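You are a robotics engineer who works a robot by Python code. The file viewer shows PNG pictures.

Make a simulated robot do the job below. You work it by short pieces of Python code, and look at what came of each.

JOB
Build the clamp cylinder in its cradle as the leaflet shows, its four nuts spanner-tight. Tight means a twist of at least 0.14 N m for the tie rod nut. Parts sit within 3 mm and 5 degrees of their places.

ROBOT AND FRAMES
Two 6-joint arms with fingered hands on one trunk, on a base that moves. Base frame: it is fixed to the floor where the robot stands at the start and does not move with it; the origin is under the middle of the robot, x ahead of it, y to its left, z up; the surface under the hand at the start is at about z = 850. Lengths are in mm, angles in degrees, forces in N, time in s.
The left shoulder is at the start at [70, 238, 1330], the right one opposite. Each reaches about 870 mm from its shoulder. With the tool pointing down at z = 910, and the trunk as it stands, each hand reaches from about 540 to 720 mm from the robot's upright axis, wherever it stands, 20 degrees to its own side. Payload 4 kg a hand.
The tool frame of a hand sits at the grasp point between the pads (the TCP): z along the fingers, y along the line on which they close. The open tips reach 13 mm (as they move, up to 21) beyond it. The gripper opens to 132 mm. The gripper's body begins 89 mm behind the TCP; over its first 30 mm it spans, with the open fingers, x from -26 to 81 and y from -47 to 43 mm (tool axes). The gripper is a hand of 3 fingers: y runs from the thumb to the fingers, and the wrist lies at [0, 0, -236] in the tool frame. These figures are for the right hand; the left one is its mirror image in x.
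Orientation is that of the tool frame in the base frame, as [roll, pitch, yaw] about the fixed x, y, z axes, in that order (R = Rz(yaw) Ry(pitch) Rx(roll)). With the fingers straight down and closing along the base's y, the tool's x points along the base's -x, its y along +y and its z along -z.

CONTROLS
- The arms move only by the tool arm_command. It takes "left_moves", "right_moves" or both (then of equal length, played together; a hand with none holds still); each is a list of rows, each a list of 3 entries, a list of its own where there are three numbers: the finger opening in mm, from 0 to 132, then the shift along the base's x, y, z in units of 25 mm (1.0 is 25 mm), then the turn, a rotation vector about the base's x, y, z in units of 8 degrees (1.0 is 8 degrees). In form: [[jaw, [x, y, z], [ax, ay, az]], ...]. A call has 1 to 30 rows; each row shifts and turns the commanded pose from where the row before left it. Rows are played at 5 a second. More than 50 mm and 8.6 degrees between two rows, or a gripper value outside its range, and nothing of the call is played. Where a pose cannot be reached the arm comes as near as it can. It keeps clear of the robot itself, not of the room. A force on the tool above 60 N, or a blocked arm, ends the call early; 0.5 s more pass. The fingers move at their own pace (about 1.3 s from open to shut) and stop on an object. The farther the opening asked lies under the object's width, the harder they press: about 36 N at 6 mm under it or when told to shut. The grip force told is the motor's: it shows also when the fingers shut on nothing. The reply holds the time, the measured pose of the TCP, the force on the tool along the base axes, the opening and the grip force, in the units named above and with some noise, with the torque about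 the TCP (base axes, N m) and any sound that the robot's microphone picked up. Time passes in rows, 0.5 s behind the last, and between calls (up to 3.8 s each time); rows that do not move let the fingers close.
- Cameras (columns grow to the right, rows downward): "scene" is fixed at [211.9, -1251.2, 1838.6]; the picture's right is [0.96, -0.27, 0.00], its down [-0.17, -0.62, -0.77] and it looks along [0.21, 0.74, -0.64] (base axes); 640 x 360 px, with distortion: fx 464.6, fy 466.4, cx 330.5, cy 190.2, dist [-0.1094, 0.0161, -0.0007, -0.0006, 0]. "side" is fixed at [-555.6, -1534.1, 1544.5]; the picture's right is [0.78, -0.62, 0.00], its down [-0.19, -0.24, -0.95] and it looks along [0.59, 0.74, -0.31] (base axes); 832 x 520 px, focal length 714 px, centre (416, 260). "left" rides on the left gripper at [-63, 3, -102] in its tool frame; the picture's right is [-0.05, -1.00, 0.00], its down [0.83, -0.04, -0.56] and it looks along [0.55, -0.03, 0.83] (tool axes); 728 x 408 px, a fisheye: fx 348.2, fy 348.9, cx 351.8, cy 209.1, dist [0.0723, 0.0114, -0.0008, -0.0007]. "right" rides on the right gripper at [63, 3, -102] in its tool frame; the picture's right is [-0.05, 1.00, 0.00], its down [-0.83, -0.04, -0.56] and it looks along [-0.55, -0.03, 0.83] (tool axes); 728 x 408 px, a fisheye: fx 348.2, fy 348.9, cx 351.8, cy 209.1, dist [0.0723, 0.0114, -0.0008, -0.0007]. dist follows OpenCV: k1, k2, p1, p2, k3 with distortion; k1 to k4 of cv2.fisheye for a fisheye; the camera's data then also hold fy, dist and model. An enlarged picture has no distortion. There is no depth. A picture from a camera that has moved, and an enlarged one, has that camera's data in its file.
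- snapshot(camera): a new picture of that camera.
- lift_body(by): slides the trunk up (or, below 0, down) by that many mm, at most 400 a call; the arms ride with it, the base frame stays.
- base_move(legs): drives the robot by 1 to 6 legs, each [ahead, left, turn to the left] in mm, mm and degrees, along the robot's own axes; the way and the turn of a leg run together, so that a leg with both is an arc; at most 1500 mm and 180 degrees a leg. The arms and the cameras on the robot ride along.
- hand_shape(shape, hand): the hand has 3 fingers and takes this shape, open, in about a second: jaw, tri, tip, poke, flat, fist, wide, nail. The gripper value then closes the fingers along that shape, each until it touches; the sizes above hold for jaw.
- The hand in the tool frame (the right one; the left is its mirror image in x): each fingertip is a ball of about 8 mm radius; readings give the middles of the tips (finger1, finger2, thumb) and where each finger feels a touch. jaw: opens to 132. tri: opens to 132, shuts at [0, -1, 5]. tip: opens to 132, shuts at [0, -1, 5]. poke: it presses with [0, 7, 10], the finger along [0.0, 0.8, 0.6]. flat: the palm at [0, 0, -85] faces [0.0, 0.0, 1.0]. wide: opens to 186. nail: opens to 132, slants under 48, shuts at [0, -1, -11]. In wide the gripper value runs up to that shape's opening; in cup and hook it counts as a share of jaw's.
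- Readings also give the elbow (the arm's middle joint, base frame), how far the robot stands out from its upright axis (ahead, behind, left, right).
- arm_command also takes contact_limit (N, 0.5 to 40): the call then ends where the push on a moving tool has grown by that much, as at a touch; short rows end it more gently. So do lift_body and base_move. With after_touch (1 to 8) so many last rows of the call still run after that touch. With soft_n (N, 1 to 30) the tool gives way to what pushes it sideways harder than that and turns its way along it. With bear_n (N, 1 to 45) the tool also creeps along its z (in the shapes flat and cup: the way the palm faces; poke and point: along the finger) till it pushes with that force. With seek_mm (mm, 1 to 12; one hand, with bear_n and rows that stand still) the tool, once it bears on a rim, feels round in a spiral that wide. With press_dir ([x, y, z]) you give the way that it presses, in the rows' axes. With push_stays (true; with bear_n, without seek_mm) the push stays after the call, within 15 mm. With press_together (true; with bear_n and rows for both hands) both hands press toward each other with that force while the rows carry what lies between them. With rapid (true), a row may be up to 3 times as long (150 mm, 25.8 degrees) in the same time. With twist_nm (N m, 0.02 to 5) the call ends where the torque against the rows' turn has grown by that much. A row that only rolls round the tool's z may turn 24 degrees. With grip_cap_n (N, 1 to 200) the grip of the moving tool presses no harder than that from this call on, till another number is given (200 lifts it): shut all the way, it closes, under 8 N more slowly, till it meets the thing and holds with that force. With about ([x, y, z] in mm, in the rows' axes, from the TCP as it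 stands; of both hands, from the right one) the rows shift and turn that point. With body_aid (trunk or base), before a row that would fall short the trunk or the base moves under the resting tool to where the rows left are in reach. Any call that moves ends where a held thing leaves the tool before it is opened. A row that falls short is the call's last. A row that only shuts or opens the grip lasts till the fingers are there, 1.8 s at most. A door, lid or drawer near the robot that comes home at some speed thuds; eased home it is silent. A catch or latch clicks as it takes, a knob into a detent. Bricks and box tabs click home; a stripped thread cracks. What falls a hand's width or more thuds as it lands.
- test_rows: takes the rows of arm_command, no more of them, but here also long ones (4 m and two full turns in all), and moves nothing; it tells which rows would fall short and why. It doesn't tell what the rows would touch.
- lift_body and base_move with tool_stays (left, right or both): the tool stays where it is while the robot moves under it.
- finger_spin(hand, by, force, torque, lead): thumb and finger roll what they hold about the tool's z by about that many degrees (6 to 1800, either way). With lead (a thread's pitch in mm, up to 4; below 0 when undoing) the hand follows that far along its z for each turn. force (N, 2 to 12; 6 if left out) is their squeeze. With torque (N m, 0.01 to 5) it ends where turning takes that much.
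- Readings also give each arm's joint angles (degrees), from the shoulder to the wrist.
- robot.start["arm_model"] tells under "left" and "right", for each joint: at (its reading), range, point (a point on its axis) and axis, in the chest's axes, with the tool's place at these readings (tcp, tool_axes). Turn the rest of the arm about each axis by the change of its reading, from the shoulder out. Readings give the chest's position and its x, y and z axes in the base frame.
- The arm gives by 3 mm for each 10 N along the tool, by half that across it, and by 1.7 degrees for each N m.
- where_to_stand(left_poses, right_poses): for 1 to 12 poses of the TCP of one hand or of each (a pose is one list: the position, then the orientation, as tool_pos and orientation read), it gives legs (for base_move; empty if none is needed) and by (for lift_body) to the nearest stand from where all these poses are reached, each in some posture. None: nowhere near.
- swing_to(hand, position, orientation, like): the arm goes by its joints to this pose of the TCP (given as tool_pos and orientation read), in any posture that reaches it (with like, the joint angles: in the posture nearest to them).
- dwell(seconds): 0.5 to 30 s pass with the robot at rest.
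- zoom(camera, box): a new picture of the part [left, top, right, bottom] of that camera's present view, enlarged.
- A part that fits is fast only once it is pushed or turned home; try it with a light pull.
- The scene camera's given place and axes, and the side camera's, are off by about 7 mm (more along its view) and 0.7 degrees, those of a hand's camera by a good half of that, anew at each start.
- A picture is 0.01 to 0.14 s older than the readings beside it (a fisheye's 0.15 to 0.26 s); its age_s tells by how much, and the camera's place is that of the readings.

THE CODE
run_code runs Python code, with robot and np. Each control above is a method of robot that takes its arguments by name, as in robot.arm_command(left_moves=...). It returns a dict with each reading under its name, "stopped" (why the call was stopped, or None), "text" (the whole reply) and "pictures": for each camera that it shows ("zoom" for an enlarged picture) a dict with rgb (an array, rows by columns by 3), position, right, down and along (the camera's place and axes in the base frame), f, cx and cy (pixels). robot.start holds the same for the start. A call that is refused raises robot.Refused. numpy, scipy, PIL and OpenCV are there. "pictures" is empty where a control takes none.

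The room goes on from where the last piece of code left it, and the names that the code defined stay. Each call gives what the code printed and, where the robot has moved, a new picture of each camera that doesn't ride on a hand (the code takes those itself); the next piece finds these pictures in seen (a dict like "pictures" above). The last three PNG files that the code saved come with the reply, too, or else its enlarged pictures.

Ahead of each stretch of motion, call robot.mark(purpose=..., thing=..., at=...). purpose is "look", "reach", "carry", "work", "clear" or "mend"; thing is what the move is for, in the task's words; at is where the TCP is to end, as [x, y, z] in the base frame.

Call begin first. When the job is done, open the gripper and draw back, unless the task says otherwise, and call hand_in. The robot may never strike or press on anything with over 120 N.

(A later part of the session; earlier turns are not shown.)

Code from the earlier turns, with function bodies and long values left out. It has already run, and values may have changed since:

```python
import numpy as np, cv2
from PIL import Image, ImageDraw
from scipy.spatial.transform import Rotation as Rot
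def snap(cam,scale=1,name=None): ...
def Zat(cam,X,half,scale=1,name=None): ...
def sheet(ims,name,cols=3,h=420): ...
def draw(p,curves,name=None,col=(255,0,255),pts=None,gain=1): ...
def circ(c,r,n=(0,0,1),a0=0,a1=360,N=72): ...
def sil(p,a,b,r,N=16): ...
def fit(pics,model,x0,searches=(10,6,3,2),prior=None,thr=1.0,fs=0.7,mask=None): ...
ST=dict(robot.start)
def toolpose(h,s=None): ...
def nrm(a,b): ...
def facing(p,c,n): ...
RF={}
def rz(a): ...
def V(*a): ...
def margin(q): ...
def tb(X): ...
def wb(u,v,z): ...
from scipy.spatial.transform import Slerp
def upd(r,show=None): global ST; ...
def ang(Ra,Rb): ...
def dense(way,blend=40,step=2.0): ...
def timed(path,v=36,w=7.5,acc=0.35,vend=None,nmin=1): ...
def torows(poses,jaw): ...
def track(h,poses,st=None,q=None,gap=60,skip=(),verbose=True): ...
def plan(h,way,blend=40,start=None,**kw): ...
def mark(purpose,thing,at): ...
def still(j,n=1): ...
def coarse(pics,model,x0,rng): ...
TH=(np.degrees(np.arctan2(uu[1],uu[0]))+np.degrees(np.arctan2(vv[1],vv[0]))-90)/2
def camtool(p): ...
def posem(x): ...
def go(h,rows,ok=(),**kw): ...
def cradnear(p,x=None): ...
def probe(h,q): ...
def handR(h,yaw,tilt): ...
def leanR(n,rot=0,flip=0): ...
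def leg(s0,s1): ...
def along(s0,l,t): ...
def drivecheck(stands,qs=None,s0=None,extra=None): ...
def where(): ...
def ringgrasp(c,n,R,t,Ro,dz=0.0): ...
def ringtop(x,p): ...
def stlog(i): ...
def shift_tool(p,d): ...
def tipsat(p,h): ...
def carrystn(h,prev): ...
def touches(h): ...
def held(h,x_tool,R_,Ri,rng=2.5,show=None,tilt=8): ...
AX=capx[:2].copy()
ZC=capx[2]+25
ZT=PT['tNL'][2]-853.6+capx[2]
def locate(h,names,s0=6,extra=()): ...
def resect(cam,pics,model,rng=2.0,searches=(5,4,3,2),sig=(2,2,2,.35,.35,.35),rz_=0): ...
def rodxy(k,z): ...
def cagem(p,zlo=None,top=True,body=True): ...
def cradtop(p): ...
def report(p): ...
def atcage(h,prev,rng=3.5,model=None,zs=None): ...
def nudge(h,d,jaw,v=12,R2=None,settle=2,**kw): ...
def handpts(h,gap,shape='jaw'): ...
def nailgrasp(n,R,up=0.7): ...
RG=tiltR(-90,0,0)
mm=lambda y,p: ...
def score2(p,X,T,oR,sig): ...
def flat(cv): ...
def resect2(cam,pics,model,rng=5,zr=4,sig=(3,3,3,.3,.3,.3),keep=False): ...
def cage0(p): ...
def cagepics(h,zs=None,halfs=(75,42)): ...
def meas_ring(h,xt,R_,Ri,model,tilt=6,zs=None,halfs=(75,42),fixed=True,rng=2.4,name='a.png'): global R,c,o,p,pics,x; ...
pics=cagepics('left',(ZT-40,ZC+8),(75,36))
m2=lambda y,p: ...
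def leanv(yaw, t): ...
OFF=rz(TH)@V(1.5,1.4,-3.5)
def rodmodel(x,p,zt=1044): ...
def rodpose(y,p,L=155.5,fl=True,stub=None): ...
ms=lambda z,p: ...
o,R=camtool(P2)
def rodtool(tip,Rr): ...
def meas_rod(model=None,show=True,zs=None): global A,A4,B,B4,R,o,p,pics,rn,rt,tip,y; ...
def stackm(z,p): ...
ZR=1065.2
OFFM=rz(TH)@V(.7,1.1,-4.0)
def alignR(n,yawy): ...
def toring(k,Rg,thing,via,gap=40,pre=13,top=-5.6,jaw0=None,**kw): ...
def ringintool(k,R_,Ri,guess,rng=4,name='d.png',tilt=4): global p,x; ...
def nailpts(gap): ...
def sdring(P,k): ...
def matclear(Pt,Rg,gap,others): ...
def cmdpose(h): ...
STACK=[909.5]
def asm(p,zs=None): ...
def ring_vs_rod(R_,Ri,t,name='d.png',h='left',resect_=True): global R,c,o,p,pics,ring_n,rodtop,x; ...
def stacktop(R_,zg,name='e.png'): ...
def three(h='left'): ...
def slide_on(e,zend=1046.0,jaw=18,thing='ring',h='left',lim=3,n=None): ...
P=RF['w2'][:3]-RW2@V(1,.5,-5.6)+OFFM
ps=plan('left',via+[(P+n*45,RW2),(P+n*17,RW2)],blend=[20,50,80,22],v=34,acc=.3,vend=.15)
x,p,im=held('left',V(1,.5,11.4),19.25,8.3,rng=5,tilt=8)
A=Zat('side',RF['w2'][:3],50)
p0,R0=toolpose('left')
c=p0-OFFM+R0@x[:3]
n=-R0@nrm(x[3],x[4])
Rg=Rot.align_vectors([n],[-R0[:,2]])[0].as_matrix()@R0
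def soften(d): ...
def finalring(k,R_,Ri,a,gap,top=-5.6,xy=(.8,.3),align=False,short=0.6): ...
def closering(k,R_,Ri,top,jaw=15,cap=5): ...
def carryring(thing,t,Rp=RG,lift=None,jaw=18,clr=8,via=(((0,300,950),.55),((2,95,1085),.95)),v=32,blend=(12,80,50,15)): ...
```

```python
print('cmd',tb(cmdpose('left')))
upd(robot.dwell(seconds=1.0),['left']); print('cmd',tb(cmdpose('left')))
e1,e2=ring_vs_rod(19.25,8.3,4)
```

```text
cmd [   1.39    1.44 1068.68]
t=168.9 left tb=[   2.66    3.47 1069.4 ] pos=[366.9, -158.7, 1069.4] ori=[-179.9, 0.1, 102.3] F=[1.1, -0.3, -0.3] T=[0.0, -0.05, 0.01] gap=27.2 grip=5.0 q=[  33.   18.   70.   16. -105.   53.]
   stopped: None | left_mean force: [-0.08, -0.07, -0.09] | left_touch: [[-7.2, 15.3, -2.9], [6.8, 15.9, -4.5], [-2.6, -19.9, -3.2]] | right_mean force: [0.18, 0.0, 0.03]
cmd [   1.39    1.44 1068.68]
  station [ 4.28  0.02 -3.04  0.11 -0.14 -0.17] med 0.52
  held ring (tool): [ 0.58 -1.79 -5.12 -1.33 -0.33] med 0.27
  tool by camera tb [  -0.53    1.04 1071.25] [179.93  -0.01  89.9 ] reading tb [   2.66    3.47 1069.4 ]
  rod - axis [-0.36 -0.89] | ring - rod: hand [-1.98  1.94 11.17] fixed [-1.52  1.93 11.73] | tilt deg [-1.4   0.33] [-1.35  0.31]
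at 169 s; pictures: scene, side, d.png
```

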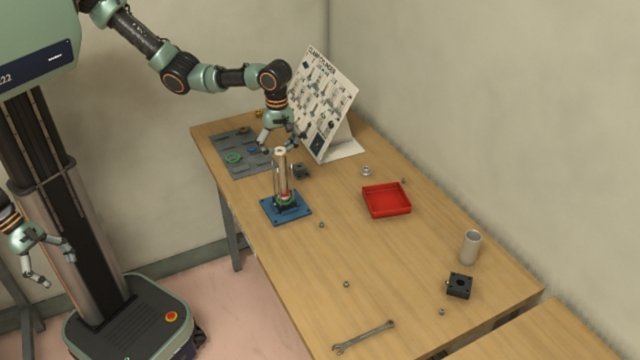

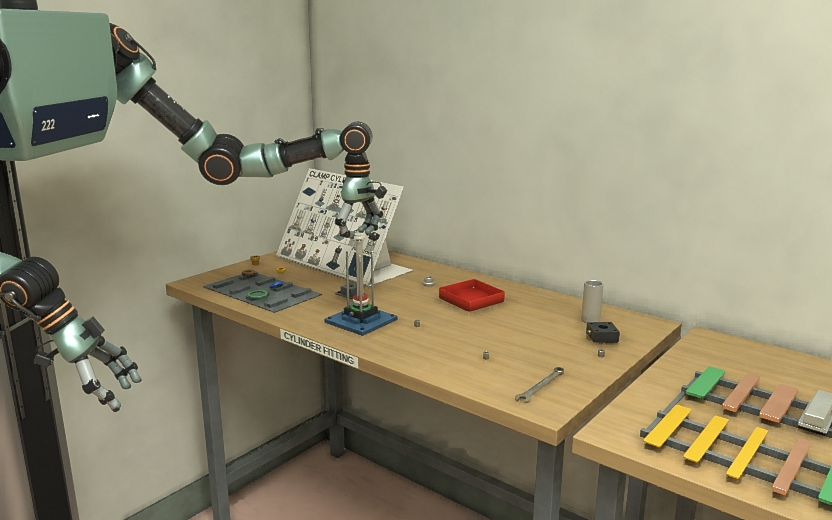

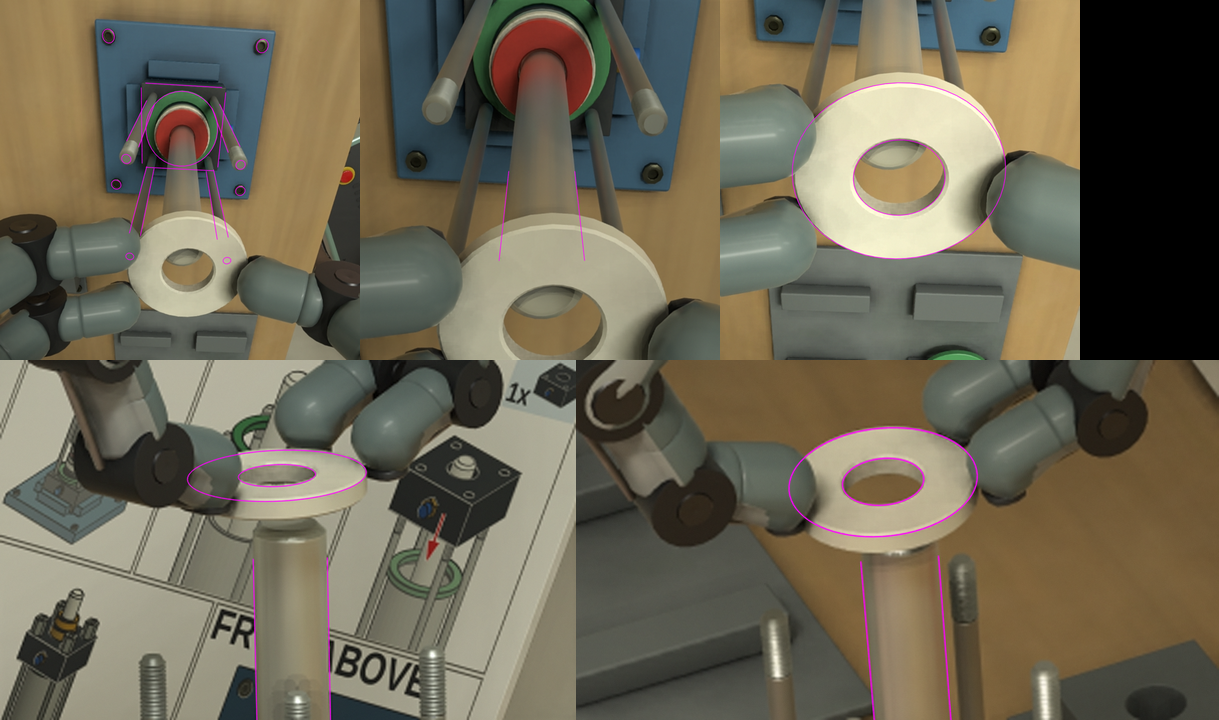

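```python
def cpose(h): return cmdpose(h),toolpose(h)[1]
def plan(h,way,blend=40,start=None,**kw): return timed(dense([start or cpose(h)]+list(way),blend),**kw)
OFF=rz(TH)@V(2.3,.8,-2.8)
def slide_on(e,zend=1046.0,jaw=18,thing='ring',h='left',lim=3,n=None):
    p0,R0=toolpose(h)
    rv=V(0,0,0) if n is None else np.degrees(np.cross(n,V(0,0,1)))
    dR=Rot.from_rotvec(rv,degrees=True).as_matrix(); arm=R0@x[:3]
    d=-e*.9+arm-dR@arm; d[2]=0; dz=zend-(ZR+e[2]); mark('carry',thing,p0+d+V(0,0,dz))
    st_=[d*.6+V(0,0,-.5),d*.4+V(0,0,-1.5),V(0,0,-2.5),V(0,0,-3),V(0,0,-3.5)]; rest=dz+11; k=int(np.ceil(-rest/5)); st_+=[V(0,0,rest/k)]*k
    rv_=[rv*.6,rv*.4]+[rv*0]*(len(st_)-2)
    go(h,[[jaw,[float(a) for a in s_/25],[float(a) for a in r_/8]] for s_,r_ in zip(st_,rv_)],contact_limit=lim); print(ST[h+'_touch'])
slide_on((e1+e2)/2,thing='second white ring',n=ring_n)
snap('left'); x,p,im=held('left',x[:3],19.25,8.3,rng=1.5,tilt=6); A=Zat('side',V(*AX,1045),36); sheet([im,A],'d.png',2,360)
if three() and -8<x[2]<-4:
    mark('clear','second white ring',toolpose('left')[0]); go('left',still(40,2)); STACK.append(stacktop(19.25,923))
n=nrm(*RF['blue'][3:5]); RB_=alignR(n,0)
for a in(-30,-20,-10,0,10,20,30):
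    Rg=Rot.from_rotvec(n*a,degrees=True).as_matrix()@RB_; Pt=RF['blue'][:3]-Rg@V(1,.5,-8.0)
    print(a,[matclear(Pt,Rg,g,('g1',)) for g in(40,29)])
```

```text
t=171.2 left tb=[   2.43   -0.78 1039.8 ] pos=[367.6, -162.9, 1039.8] ori=[-178.5, -0.6, 102.3] F=[0.3, 0.5, 0.5] T=[0.02, 0.03, 0.0] gap=27.1 grip=5.6 q=[  34.   17.   64.   15. -100.   52.]
   stopped: None | left_touch: [[-6.8, 16.3, -2.6], [5.9, 16.4, -4.5], [-2.9, -20.2, -3.0]] | left joints allow a turn about the tool's z of: [220.0, -120.0]
[[-6.8, 16.3, -2.6], [5.9, 16.4, -4.5], [-2.9, -20.2, -3.0]]
  held ring (tool): [-0.29 -2.27 -6.37 -0.28  0.89] med 0.51
t=172.4 left tb=[   2.34   -1.17 1039.4 ] pos=[367.6, -163.3, 1039.4] ori=[-178.5, -0.6, 102.3] F=[-0.1, 0.4, -0.2] T=[0.04, 0.0, 0.01] gap=38.1 grip=0.1 q=[  34.   17.   64.   15. -100.   52.]
   stopped: None | left_mean force: [0.04, 0.27, 0.05] | right_mean force: [-0.01, 0.07, -0.2] | left joints allow a turn about the tool's z of: [220.0, -120.0] | heard: thud
  stack top [923.88] med 1.39
-30 [{'mat': 0.7, 'rib': 4.7, 'g1': 15.7}, {'mat': 2.1, 'rib': 4.7, 'g1': 17.4}]
-20 [{'mat': 3.4, 'rib': 5.6, 'g1': 8.5}, {'mat': 4.4, 'rib': 6.3, 'g1': 11.5}]
-10 [{'mat': 5.3, 'rib': 6.6, 'g1': 6.5}, {'mat': 4.8, 'rib': 4.2, 'g1': 9.7}]
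0 [{'mat': 3.1, 'rib': 4.8, 'g1': 6.9}, {'mat': 3.1, 'rib': 3.4, 'g1': 10.5}]
10 [{'mat': 0.3, 'rib': 4.8, 'g1': 6.6}, {'mat': 0.8, 'rib': 3.1, 'g1': 10.0}]
20 [{'mat': -2.1, 'rib': 4.8, 'g1': 10.1}, {'mat': -1.1, 'rib': 3.3, 'g1': 11.6}]
30 [{'mat': -4.1, 'rib': -1.6, 'g1': 14.7}, {'mat': -2.7, 'rib': 1.1, 'g1': 15.8}]
at 172 s; pictures: scene, side, d.png, e.png
```

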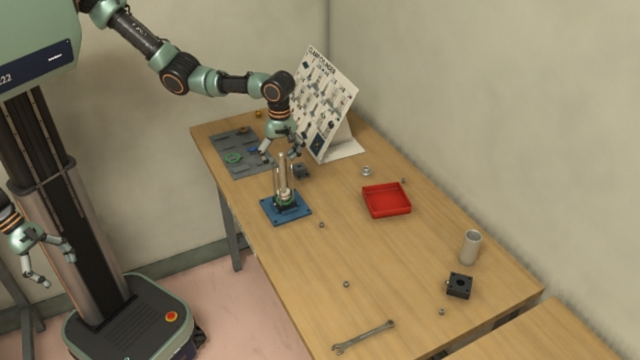

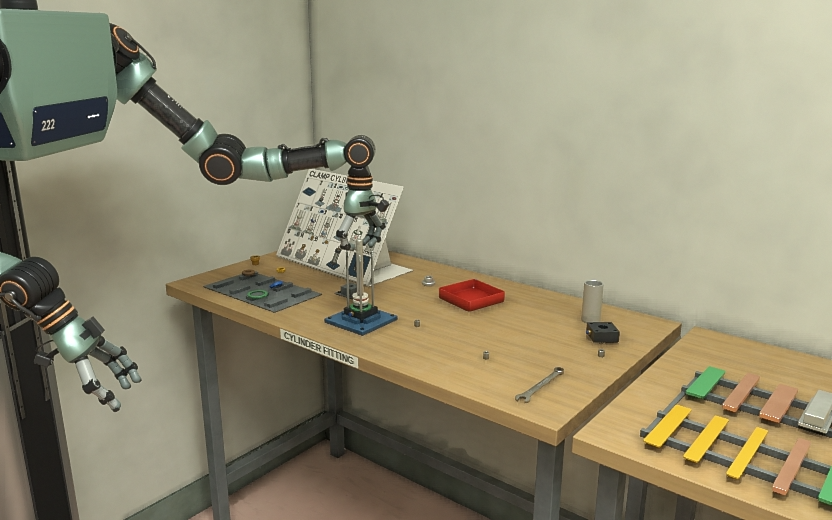

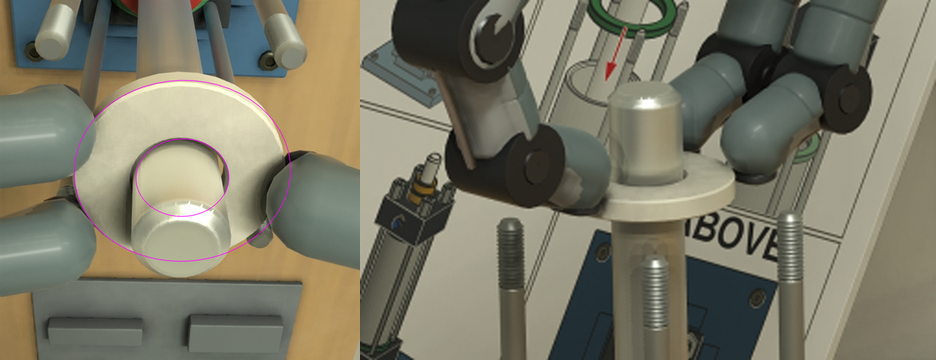

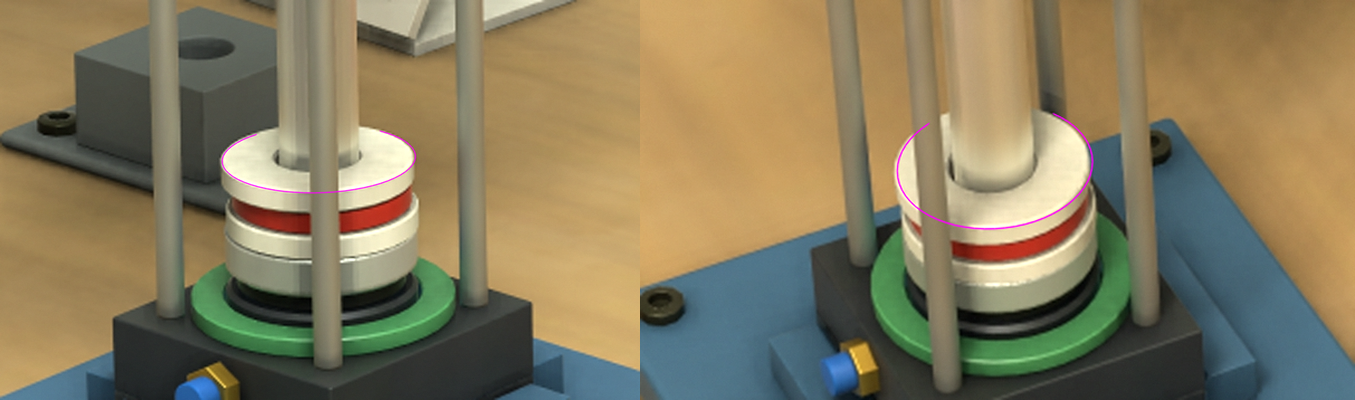

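```python
OFFM=rz(TH)@V(.3,1.0,-4.2)
n=nrm(*RF['blue'][3:5]); RB_=Rot.from_rotvec(n*-7,degrees=True).as_matrix()@alignR(n,0)
p0,R0=cpose('left'); P=RF['blue'][:3]-RB_@V(.8,.3,-6.2)+OFFM; sl=Slerp([0,1],Rot.from_matrix([R0,RB_]))
via=[(p0+V(0,0,50),R0),(wb(5,85,1075),sl(.05).as_matrix()),(wb(12,250,950),sl(.45).as_matrix())]
ps=plan('left',via+[(P+n*42,RB_),(P+n*14,RB_)],blend=[20,50,60,22],v=34,acc=.3,vend=.15); Q=track('left',ps,gap=38,skip=('cage','prod')); assert min(margin(q) for q in Q)>3
mark('reach','blue ring',P); go('left',torows(ps,40)+still(40,4))
snap('left'); x,p,im=held('left',V(1,.5,8),19.2,8.3,rng=5,tilt=8); q=Zat('left',toolpose('left')[0]-OFFM+toolpose('left')[1]@V(0,0,10),26)
A=Zat('side',RF['blue'][:3],30); sheet([im,np.clip(q['rgb']*1.5,0,255).astype(np.uint8),np.clip(A['rgb']*1.5,0,255).astype(np.uint8)],'d.png',3,480)
```

```text
18 rows; q min [ -38.   17.   62.   15. -108.   -8.] max [ 36.  61.  91. 120. -32.  59.] end [-29.  51.  62. 115. -37.  -8.] margin 7.3 max step 16.7 clear (60, 'wallL/upper')
t=177.6 left tb=[ 14.16 342.63 877.9 ] pos=[304.7, 174.9, 877.9] ori=[175.9, 31.8, 99.1] F=[0.4, -0.1, 0.8] T=[0.03, 0.0, 0.02] gap=38.2 grip=0.0 q=[-30.  52.  64. 116. -36.  -8.]
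   stopped: None | left_mean force: [0.29, -0.07, 0.06] | right_mean force: [-0.01, -0.22, 0.08] | left joints allow a turn about the tool's z of: [160.0, -180.0]
  held ring (tool): [ 1.07  2.17 10.03  2.33 -0.15] med 0.37
at 178 s; pictures: scene, side, d.png
```

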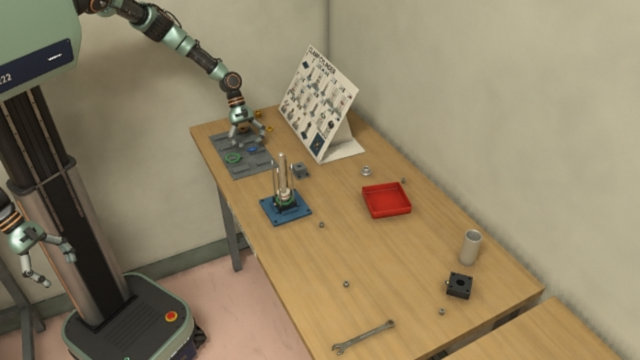

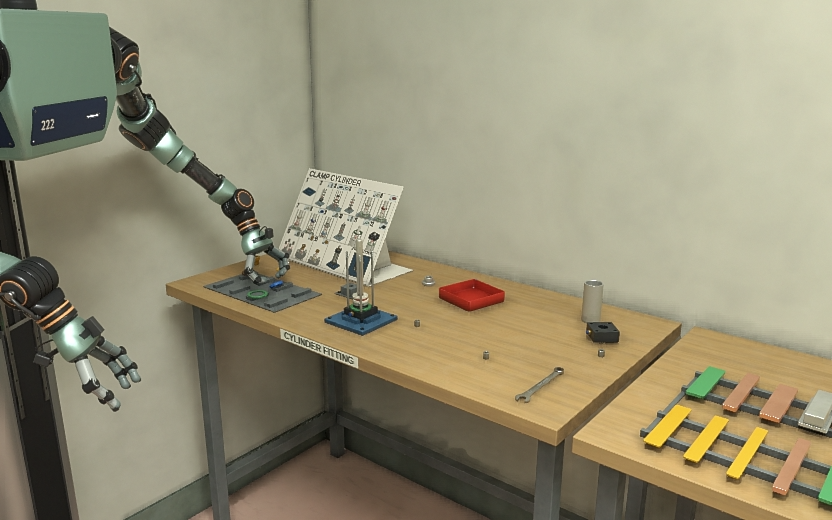

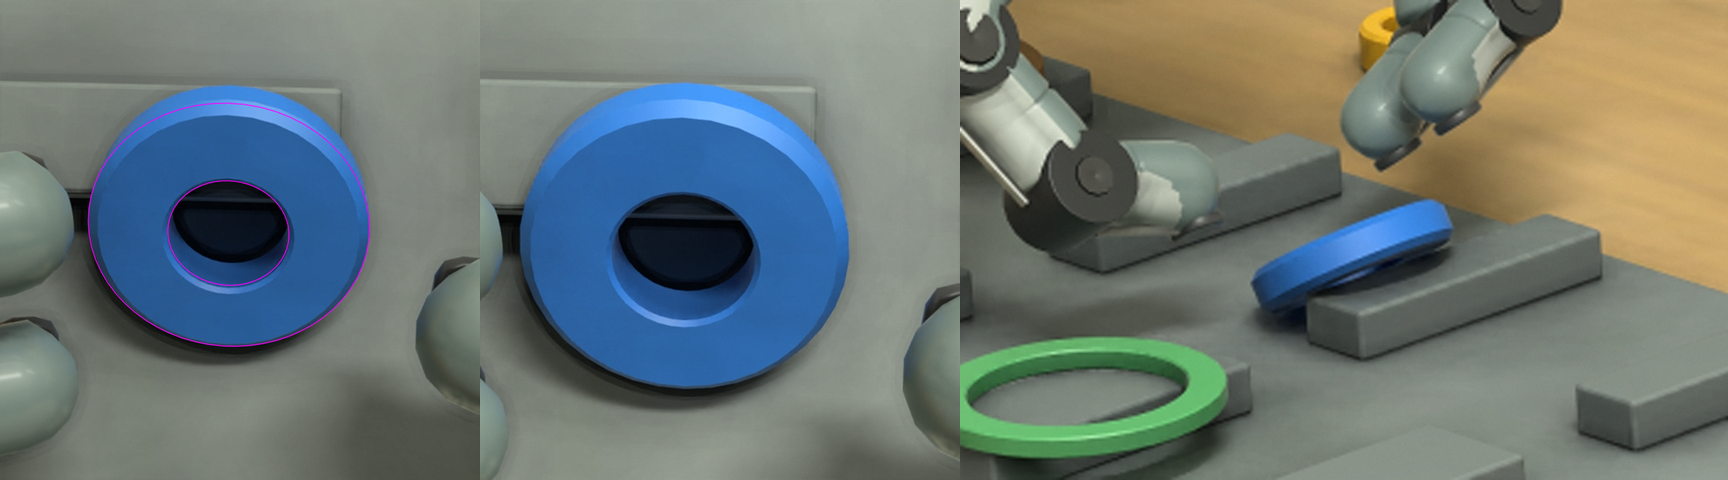

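```python
def heldm(h,model,x0,rng=2.5,half=30,prior=(5,5,5,6,6)):
    "model(c,n,p,extra) in the world; x0 = centre in the tool frame, tilt a,b (+ extra)"
    b=snap(h); o,R=camtool(b); q=Zat(h,o+R@V(*x0[:3]),half); o,R=camtool(q)
    m=lambda x,p:model(o+R@x[:3],-R@nrm(x[3],x[4]),p,x[5:])
    x=coarse([q],m,x0,{0:(rng,.5),1:(rng,.5),2:(2,1)}); x,inf=fit([q],m,x,searches=(8,5,3,2),prior=list(prior)); print('  held (tool)',x,'med',round(inf['med'],2))
    return x,q,draw(q,m(x,q),gain=1.3)
def bluem(c,n,p,e):
    a=facing(p,c,n); ch=e[0] if len(e) else BCH
    return [circ(c,19.25-ch,n,N=60),circ(c-n*ch,19.25,n,N=60),circ(c-n*.6,8.3,n,a+110,a+250,16),circ(c,8.9,n,a+110,a+250,16)]+([circ(c-n*e[1],19.25,n,a-60,a+60,20)] if len(e) else [])
x,p,im=heldm('left',bluem,V(1.1,2.2,8.5,0,0,1.5,6),rng=1,prior=(5,5,5,6,6,1,2)); BCH=x[5]; x=x[:5]; Image.fromarray(im).save('e.png')
def ringintool_b(guess):
    global x,p
    x,p,im=heldm('left',bluem,V(*guess,0,0)); A=Zat('side',RF['blue'][:3],50); sheet([im,A],'d.png',2,440)
p0,R0=cpose('left'); c=p0+R0@x[:3]; n=-R0@nrm(x[3],x[4]); Rg=Rot.align_vectors([n],[-R0[:,2]])[0].as_matrix()@R0; P=c-Rg@V(.8,.3,-6.2)
if np.hypot(x[3],x[4])<4:
    ps=plan('left',[(P,Rg)],start=(p0,R0),v=6,acc=.4,vend=.3); go('left',torows(ps,40)+still(40,3)); ringintool_b((.8,.3,-6.2))
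```

```text
held (tool) [0.93 2.2  8.83 2.31 1.23 1.52 6.5 ] med 0.23
t=179.2 left tb=[ 14.57 336.18 863.1 ] pos=[306.5, 168.7, 863.1] ori=[178.0, 30.6, 98.7] F=[-0.1, 0.0, 0.4] T=[0.0, 0.01, 0.01] gap=38.2 grip=0.0 q=[-24.  48.  58. 110. -42.  -7.]
   stopped: None | left_mean force: [-0.06, 0.33, -0.08] | right_mean force: [-0.35, -0.08, -0.07] | left joints allow a turn about the tool's z of: [160.0, -180.0]
  held (tool) [ 1.12  0.91 -8.22 -0.09  0.16] med 0.26
at 179 s; pictures: scene, side, e.png, d.png
```

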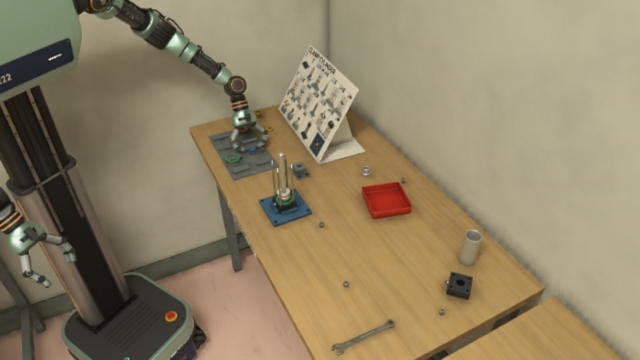

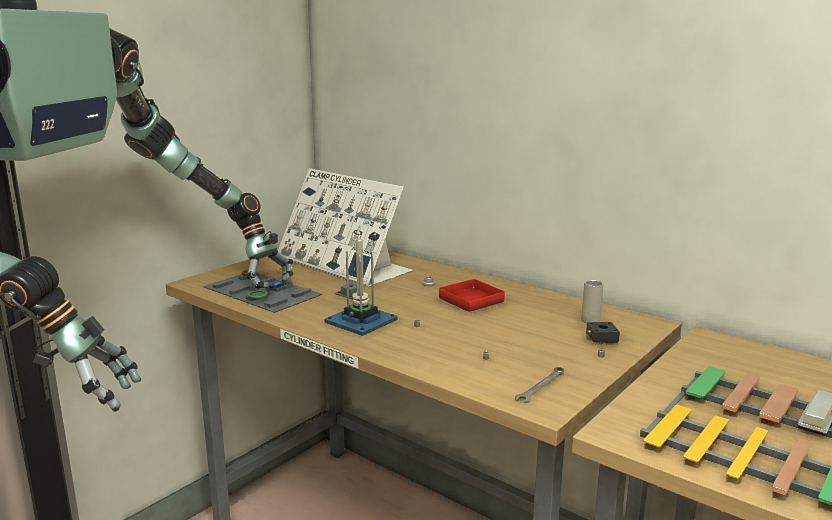

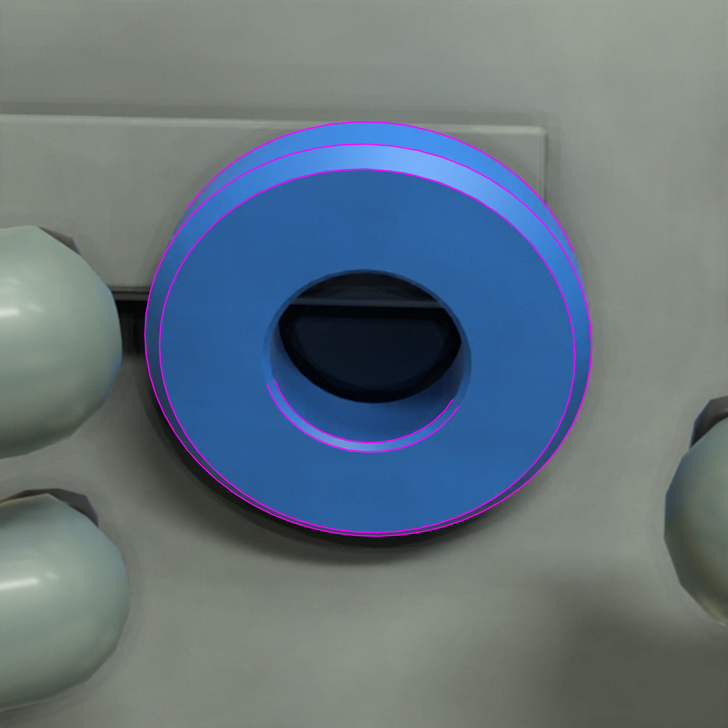

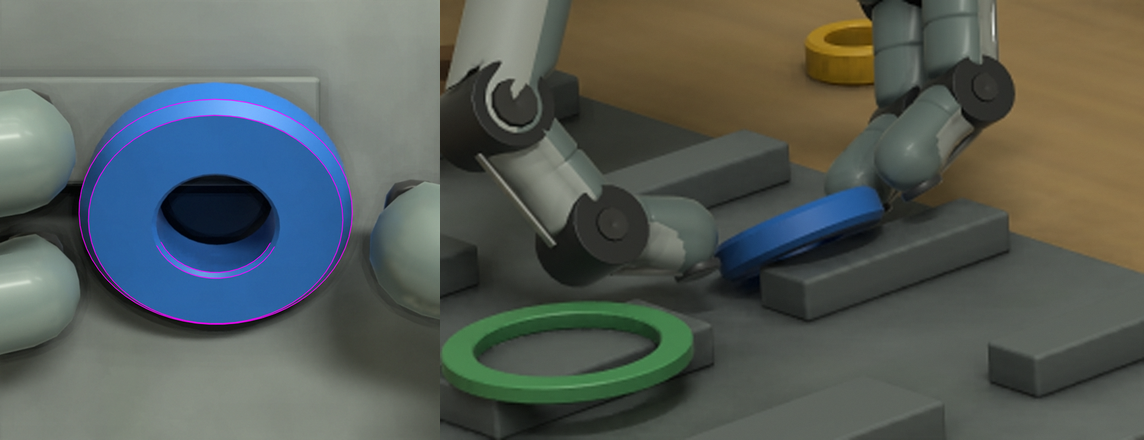

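```python
R0=toolpose('left')[1]
go('left',[[35,[float(a) for a in R0@V(.1,.2,-1.2)/25],[0,0,0]]]+still(35,1)+still(18,3),grip_cap_n=5); print(ST['left_touch']); ringintool_b((.8,.3,-6.8))
```

```text
t=180.7 left tb=[ 18.21 336.4  864.3 ] pos=[310.0, 169.7, 864.3] ori=[178.0, 30.6, 98.7] F=[0.0, 0.6, 0.1] T=[-0.05, -0.02, -0.01] gap=30.1 grip=4.8 q=[-24.  49.  58. 110. -42.  -7.]
   stopped: None | left_mean force: [-0.04, 0.28, 0.39] | left_touch: [[-7.2, 16.6, -2.2], [6.7, 18.5, -4.1], [3.7, -18.4, -4.3]] | right_mean force: [0.04, 0.16, -0.15] | left joints allow a turn about the tool's z of: [160.0, -180.0]
[[-7.2, 16.6, -2.2], [6.7, 18.5, -4.1], [3.7, -18.4, -4.3]]
  held (tool) [ 1.83  0.31 -7.43  0.97  0.75] med 0.28
at 181 s; pictures: scene, side, d.png
```

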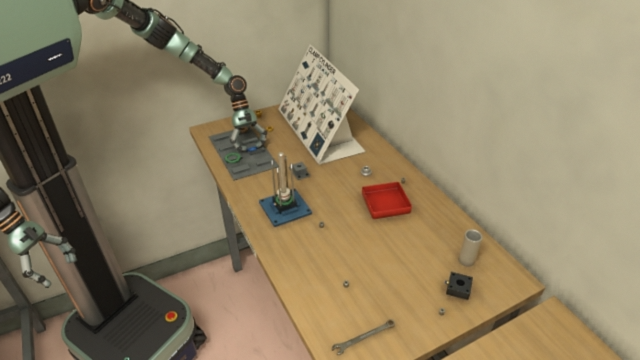

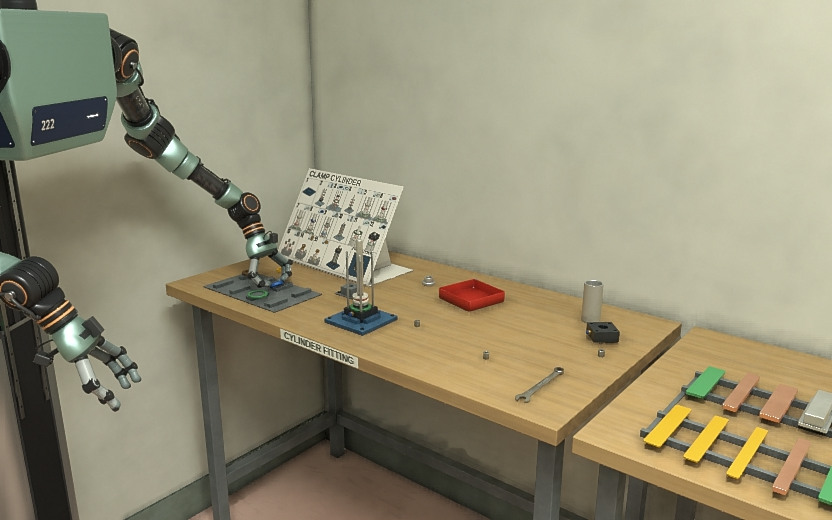

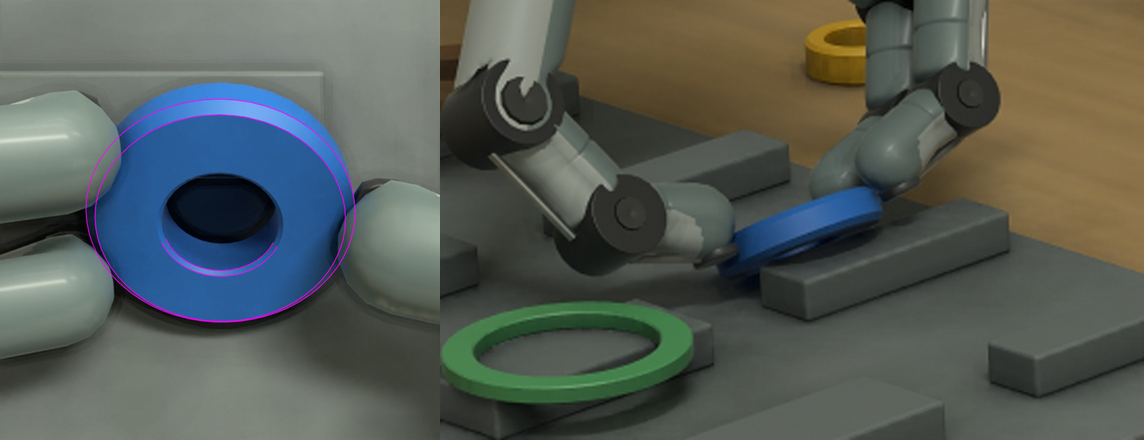

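```python
def carryring(thing,t,Rp=RG,lift=None,jaw=18,clr=8,via=(((0,300,950),.55),((2,95,1085),.95)),v=32,blend=(12,80,50,15),h='left'):
    p0,R0=cpose(h); n=-R0[:,2]; lift=(n+V(0,0,1))/2*22 if lift is None else lift
    tgt=V(*AX,ZR+clr+t)-Rp@x[:3]+OFF; sl=Slerp([0,1],Rot.from_matrix([R0,Rp]))
    ps=plan(h,[(p0+lift,R0)]+[(wb(*a),sl(f).as_matrix()) for a,f in via]+[(tgt+V(0,0,15),Rp),(tgt,Rp)],start=(p0,R0),blend=list(blend),v=v,acc=.22,vend=.15)
    Q=track(h,ps,gap=30,skip=('cage','prod')); assert Q is not None and min(margin(q) for q in Q)>2
    mark('carry',thing,tgt); go(h,torows(ps,jaw)+still(jaw,4)); print(ST[h+'_touch'])
def part_vs_rod(model,t,name='d.png',h='left',half=30,fixedmodel=None,zs=None):
    global x,p,o,R,c,ring_n,rodtop,pics
    pprev=p; snap(h); carrystn(h,pprev); pics=cagepics(h,(ZT-40,ZC+30),(80,45)); resect2(h,pics,asm,rng=4,zr=4,keep=True)
    x,p,im=heldm(h,model,x[:5],rng=1.5,half=half); o,R=report(p); c=o+R@x[:3]; ring_n=-R@nrm(x[3],x[4])
    A=Zat('side',V(*AX,ZR-3),36); B=Zat('scene',V(*AX,ZR-3),36); P1=Zat(h,V(*AX,ZR-45),40)
    zt=min(ZR-3,c[2]-t-14)
    rm=lambda z,q:sil(q,V(z[0],z[1],zt),V(z[0]+(AX[0]-z[0])*.3,z[1]+(AX[1]-z[1])*.3,zt-45),8,30)
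    z,inf=fit([A,B,P1],rm,V(*AX),searches=(6,4,3,2),prior=[2,2]); rodtop=z
    m2=lambda y,q:(fixedmodel or model)(y[:3],nrm(y[3],y[4]),q,[])
    y,inf=fit([A,B],m2,np.r_[c,np.degrees(-ring_n[1]),np.degrees(ring_n[0])],searches=(5,4,3,2),prior=[2,2,2,5,5])
    print('  rod - axis',(rz(-TH)@V(*(z-AX),0))[:2],'| part - rod: hand',rz(-TH)@(c-V(*z,ZR)),'fixed',rz(-TH)@(y[:3]-V(*z,ZR)),'| tilt deg',np.degrees(rz(-TH)@ring_n)[:2],np.degrees(rz(-TH)@nrm(*y[3:]))[:2],'cmd-vision',rz(-TH)@(cmdpose(h)-o))
    sheet([draw(pics[0],asm(pics[0])),draw(P1,rm(z,P1)),im]+[draw(q,rm(z,q)+m2(y,q)) for q in(A,B)],name,3,360)
    return c-V(*z,ZR),y[:3]-V(*z,ZR)
carryring('blue ring',8,via=(((10,240,960),.6),((2,85,1088),.95)),blend=(12,60,50,15)); e1,e2=part_vs_rod(bluem,8)
```

```text
18 rows; q min [ -30.   18.   57.   15. -108.   -8.] max [ 35.  58.  93. 111. -38.  61.] end [  34.   18.   69.   15. -104.   53.] margin 7.1 max step 17.3 clear (75, 'wallL/upper')
t=186.1 left tb=[   2.2    -0.42 1071.1 ] pos=[367.3, -162.6, 1071.1] ori=[179.9, -0.2, 102.7] F=[-0.4, -0.7, 0.2] T=[0.01, 0.01, -0.01] gap=29.0 grip=4.6 q=[  34.   18.   70.   15. -105.   53.]
   stopped: None | left_mean force: [-0.07, 0.1, -0.01] | left_touch: [[-7.6, 17.1, -3.0], [7.3, 19.1, -3.5], [4.9, -17.7, -3.3]] | right_mean force: [-0.02, 0.06, 0.01] | left joints allow a turn about the tool's z of: [220.0, -110.0]
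[[-7.6, 17.1, -3.0], [7.3, 19.1, -3.5], [4.9, -17.7, -3.3]]
  station [ 4.04 -0.14 -3.37 -0.04 -0.05 -0.22] med 0.58
  held (tool) [ 2.49  0.59 -6.94  0.6  -0.42] med 0.31
  tool by camera tb [  -0.64   -2.39 1072.73] [179.75  -0.21  90.3 ] reading tb [   2.2    -0.42 1071.1 ]
  rod - axis [-0.36 -0.96] | part - rod: hand [ 0.26  0.47 14.48] fixed [ 0.27 -0.05 14.26] | tilt deg [0.35 0.21] [ 1.38 -0.02] cmd-vision [ 2.18  1.88 -1.94]
at 186 s; pictures: scene, side, d.png
```

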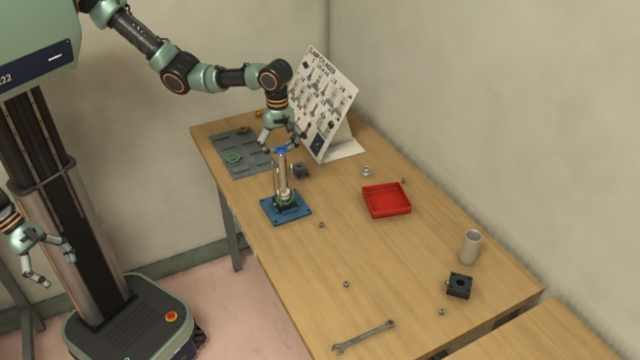

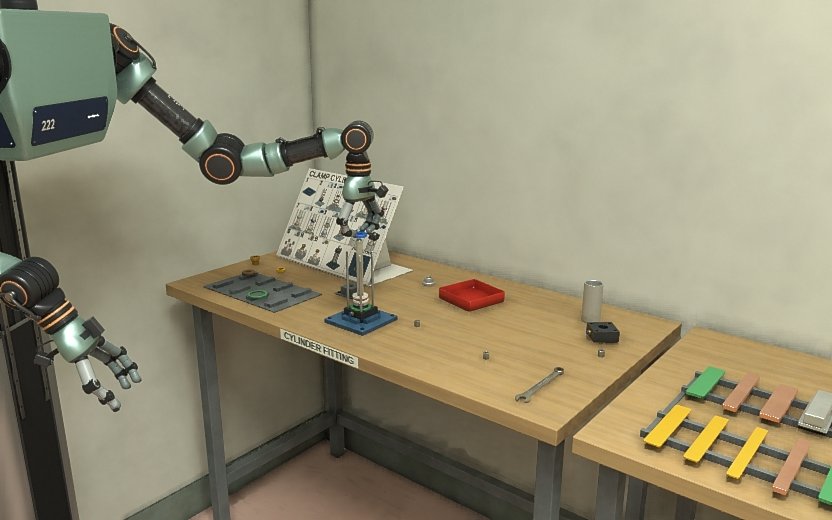

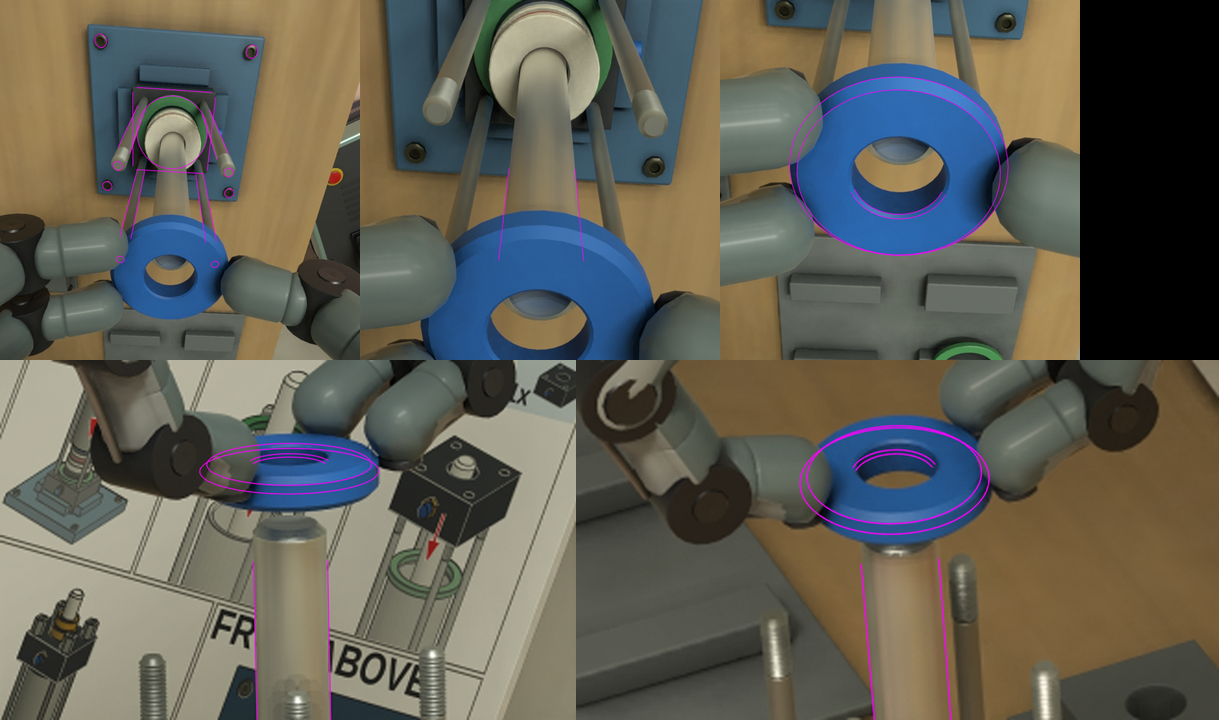

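```python
slide_on(rz(TH)@V(.26,0,15.8),zend=1049.5,thing='blue ring')
A=Zat('side',V(*AX,1045),36); B=Zat('scene',V(*AX,1045),36); sheet([A,B],'d.png',2,360)
if three():
    mark('clear','blue ring',toolpose('left')[0]); go('left',still(40,2)); STACK.append(stacktop(17.6,932))
```

```text
t=188.6 left tb=[   2.14    1.13 1039.2 ] pos=[366.9, -161.1, 1039.2] ori=[179.9, -0.2, 102.7] F=[-0.2, 0.2, 0.1] T=[0.06, -0.02, 0.01] gap=28.3 grip=5.4 q=[  33.   17.   66.   14. -100.   53.]
   stopped: None | left_touch: [[-7.1, 17.0, -2.4], [6.3, 19.2, -2.8], [5.6, -19.1, -2.7]] | left joints allow a turn about the tool's z of: [220.0, -120.0]
[[-7.1, 17.0, -2.4], [6.3, 19.2, -2.8], [5.6, -19.1, -2.7]]
t=189.9 left tb=[   1.96    1.27 1039.3 ] pos=[366.7, -161.0, 1039.3] ori=[179.9, -0.2, 102.7] F=[0.6, 0.0, -0.7] T=[-0.03, 0.0, -0.01] gap=39.5 grip=0.1 q=[  33.   17.   66.   14. -100.   53.]
   stopped: None | left_mean force: [-0.05, 0.06, 0.05] | right_mean force: [-0.05, 0.0, -0.18] | left joints allow a turn about the tool's z of: [220.0, -120.0]
  stack top [932.33] med 0.57
at 190 s; pictures: scene, side, d.png, e.png
```

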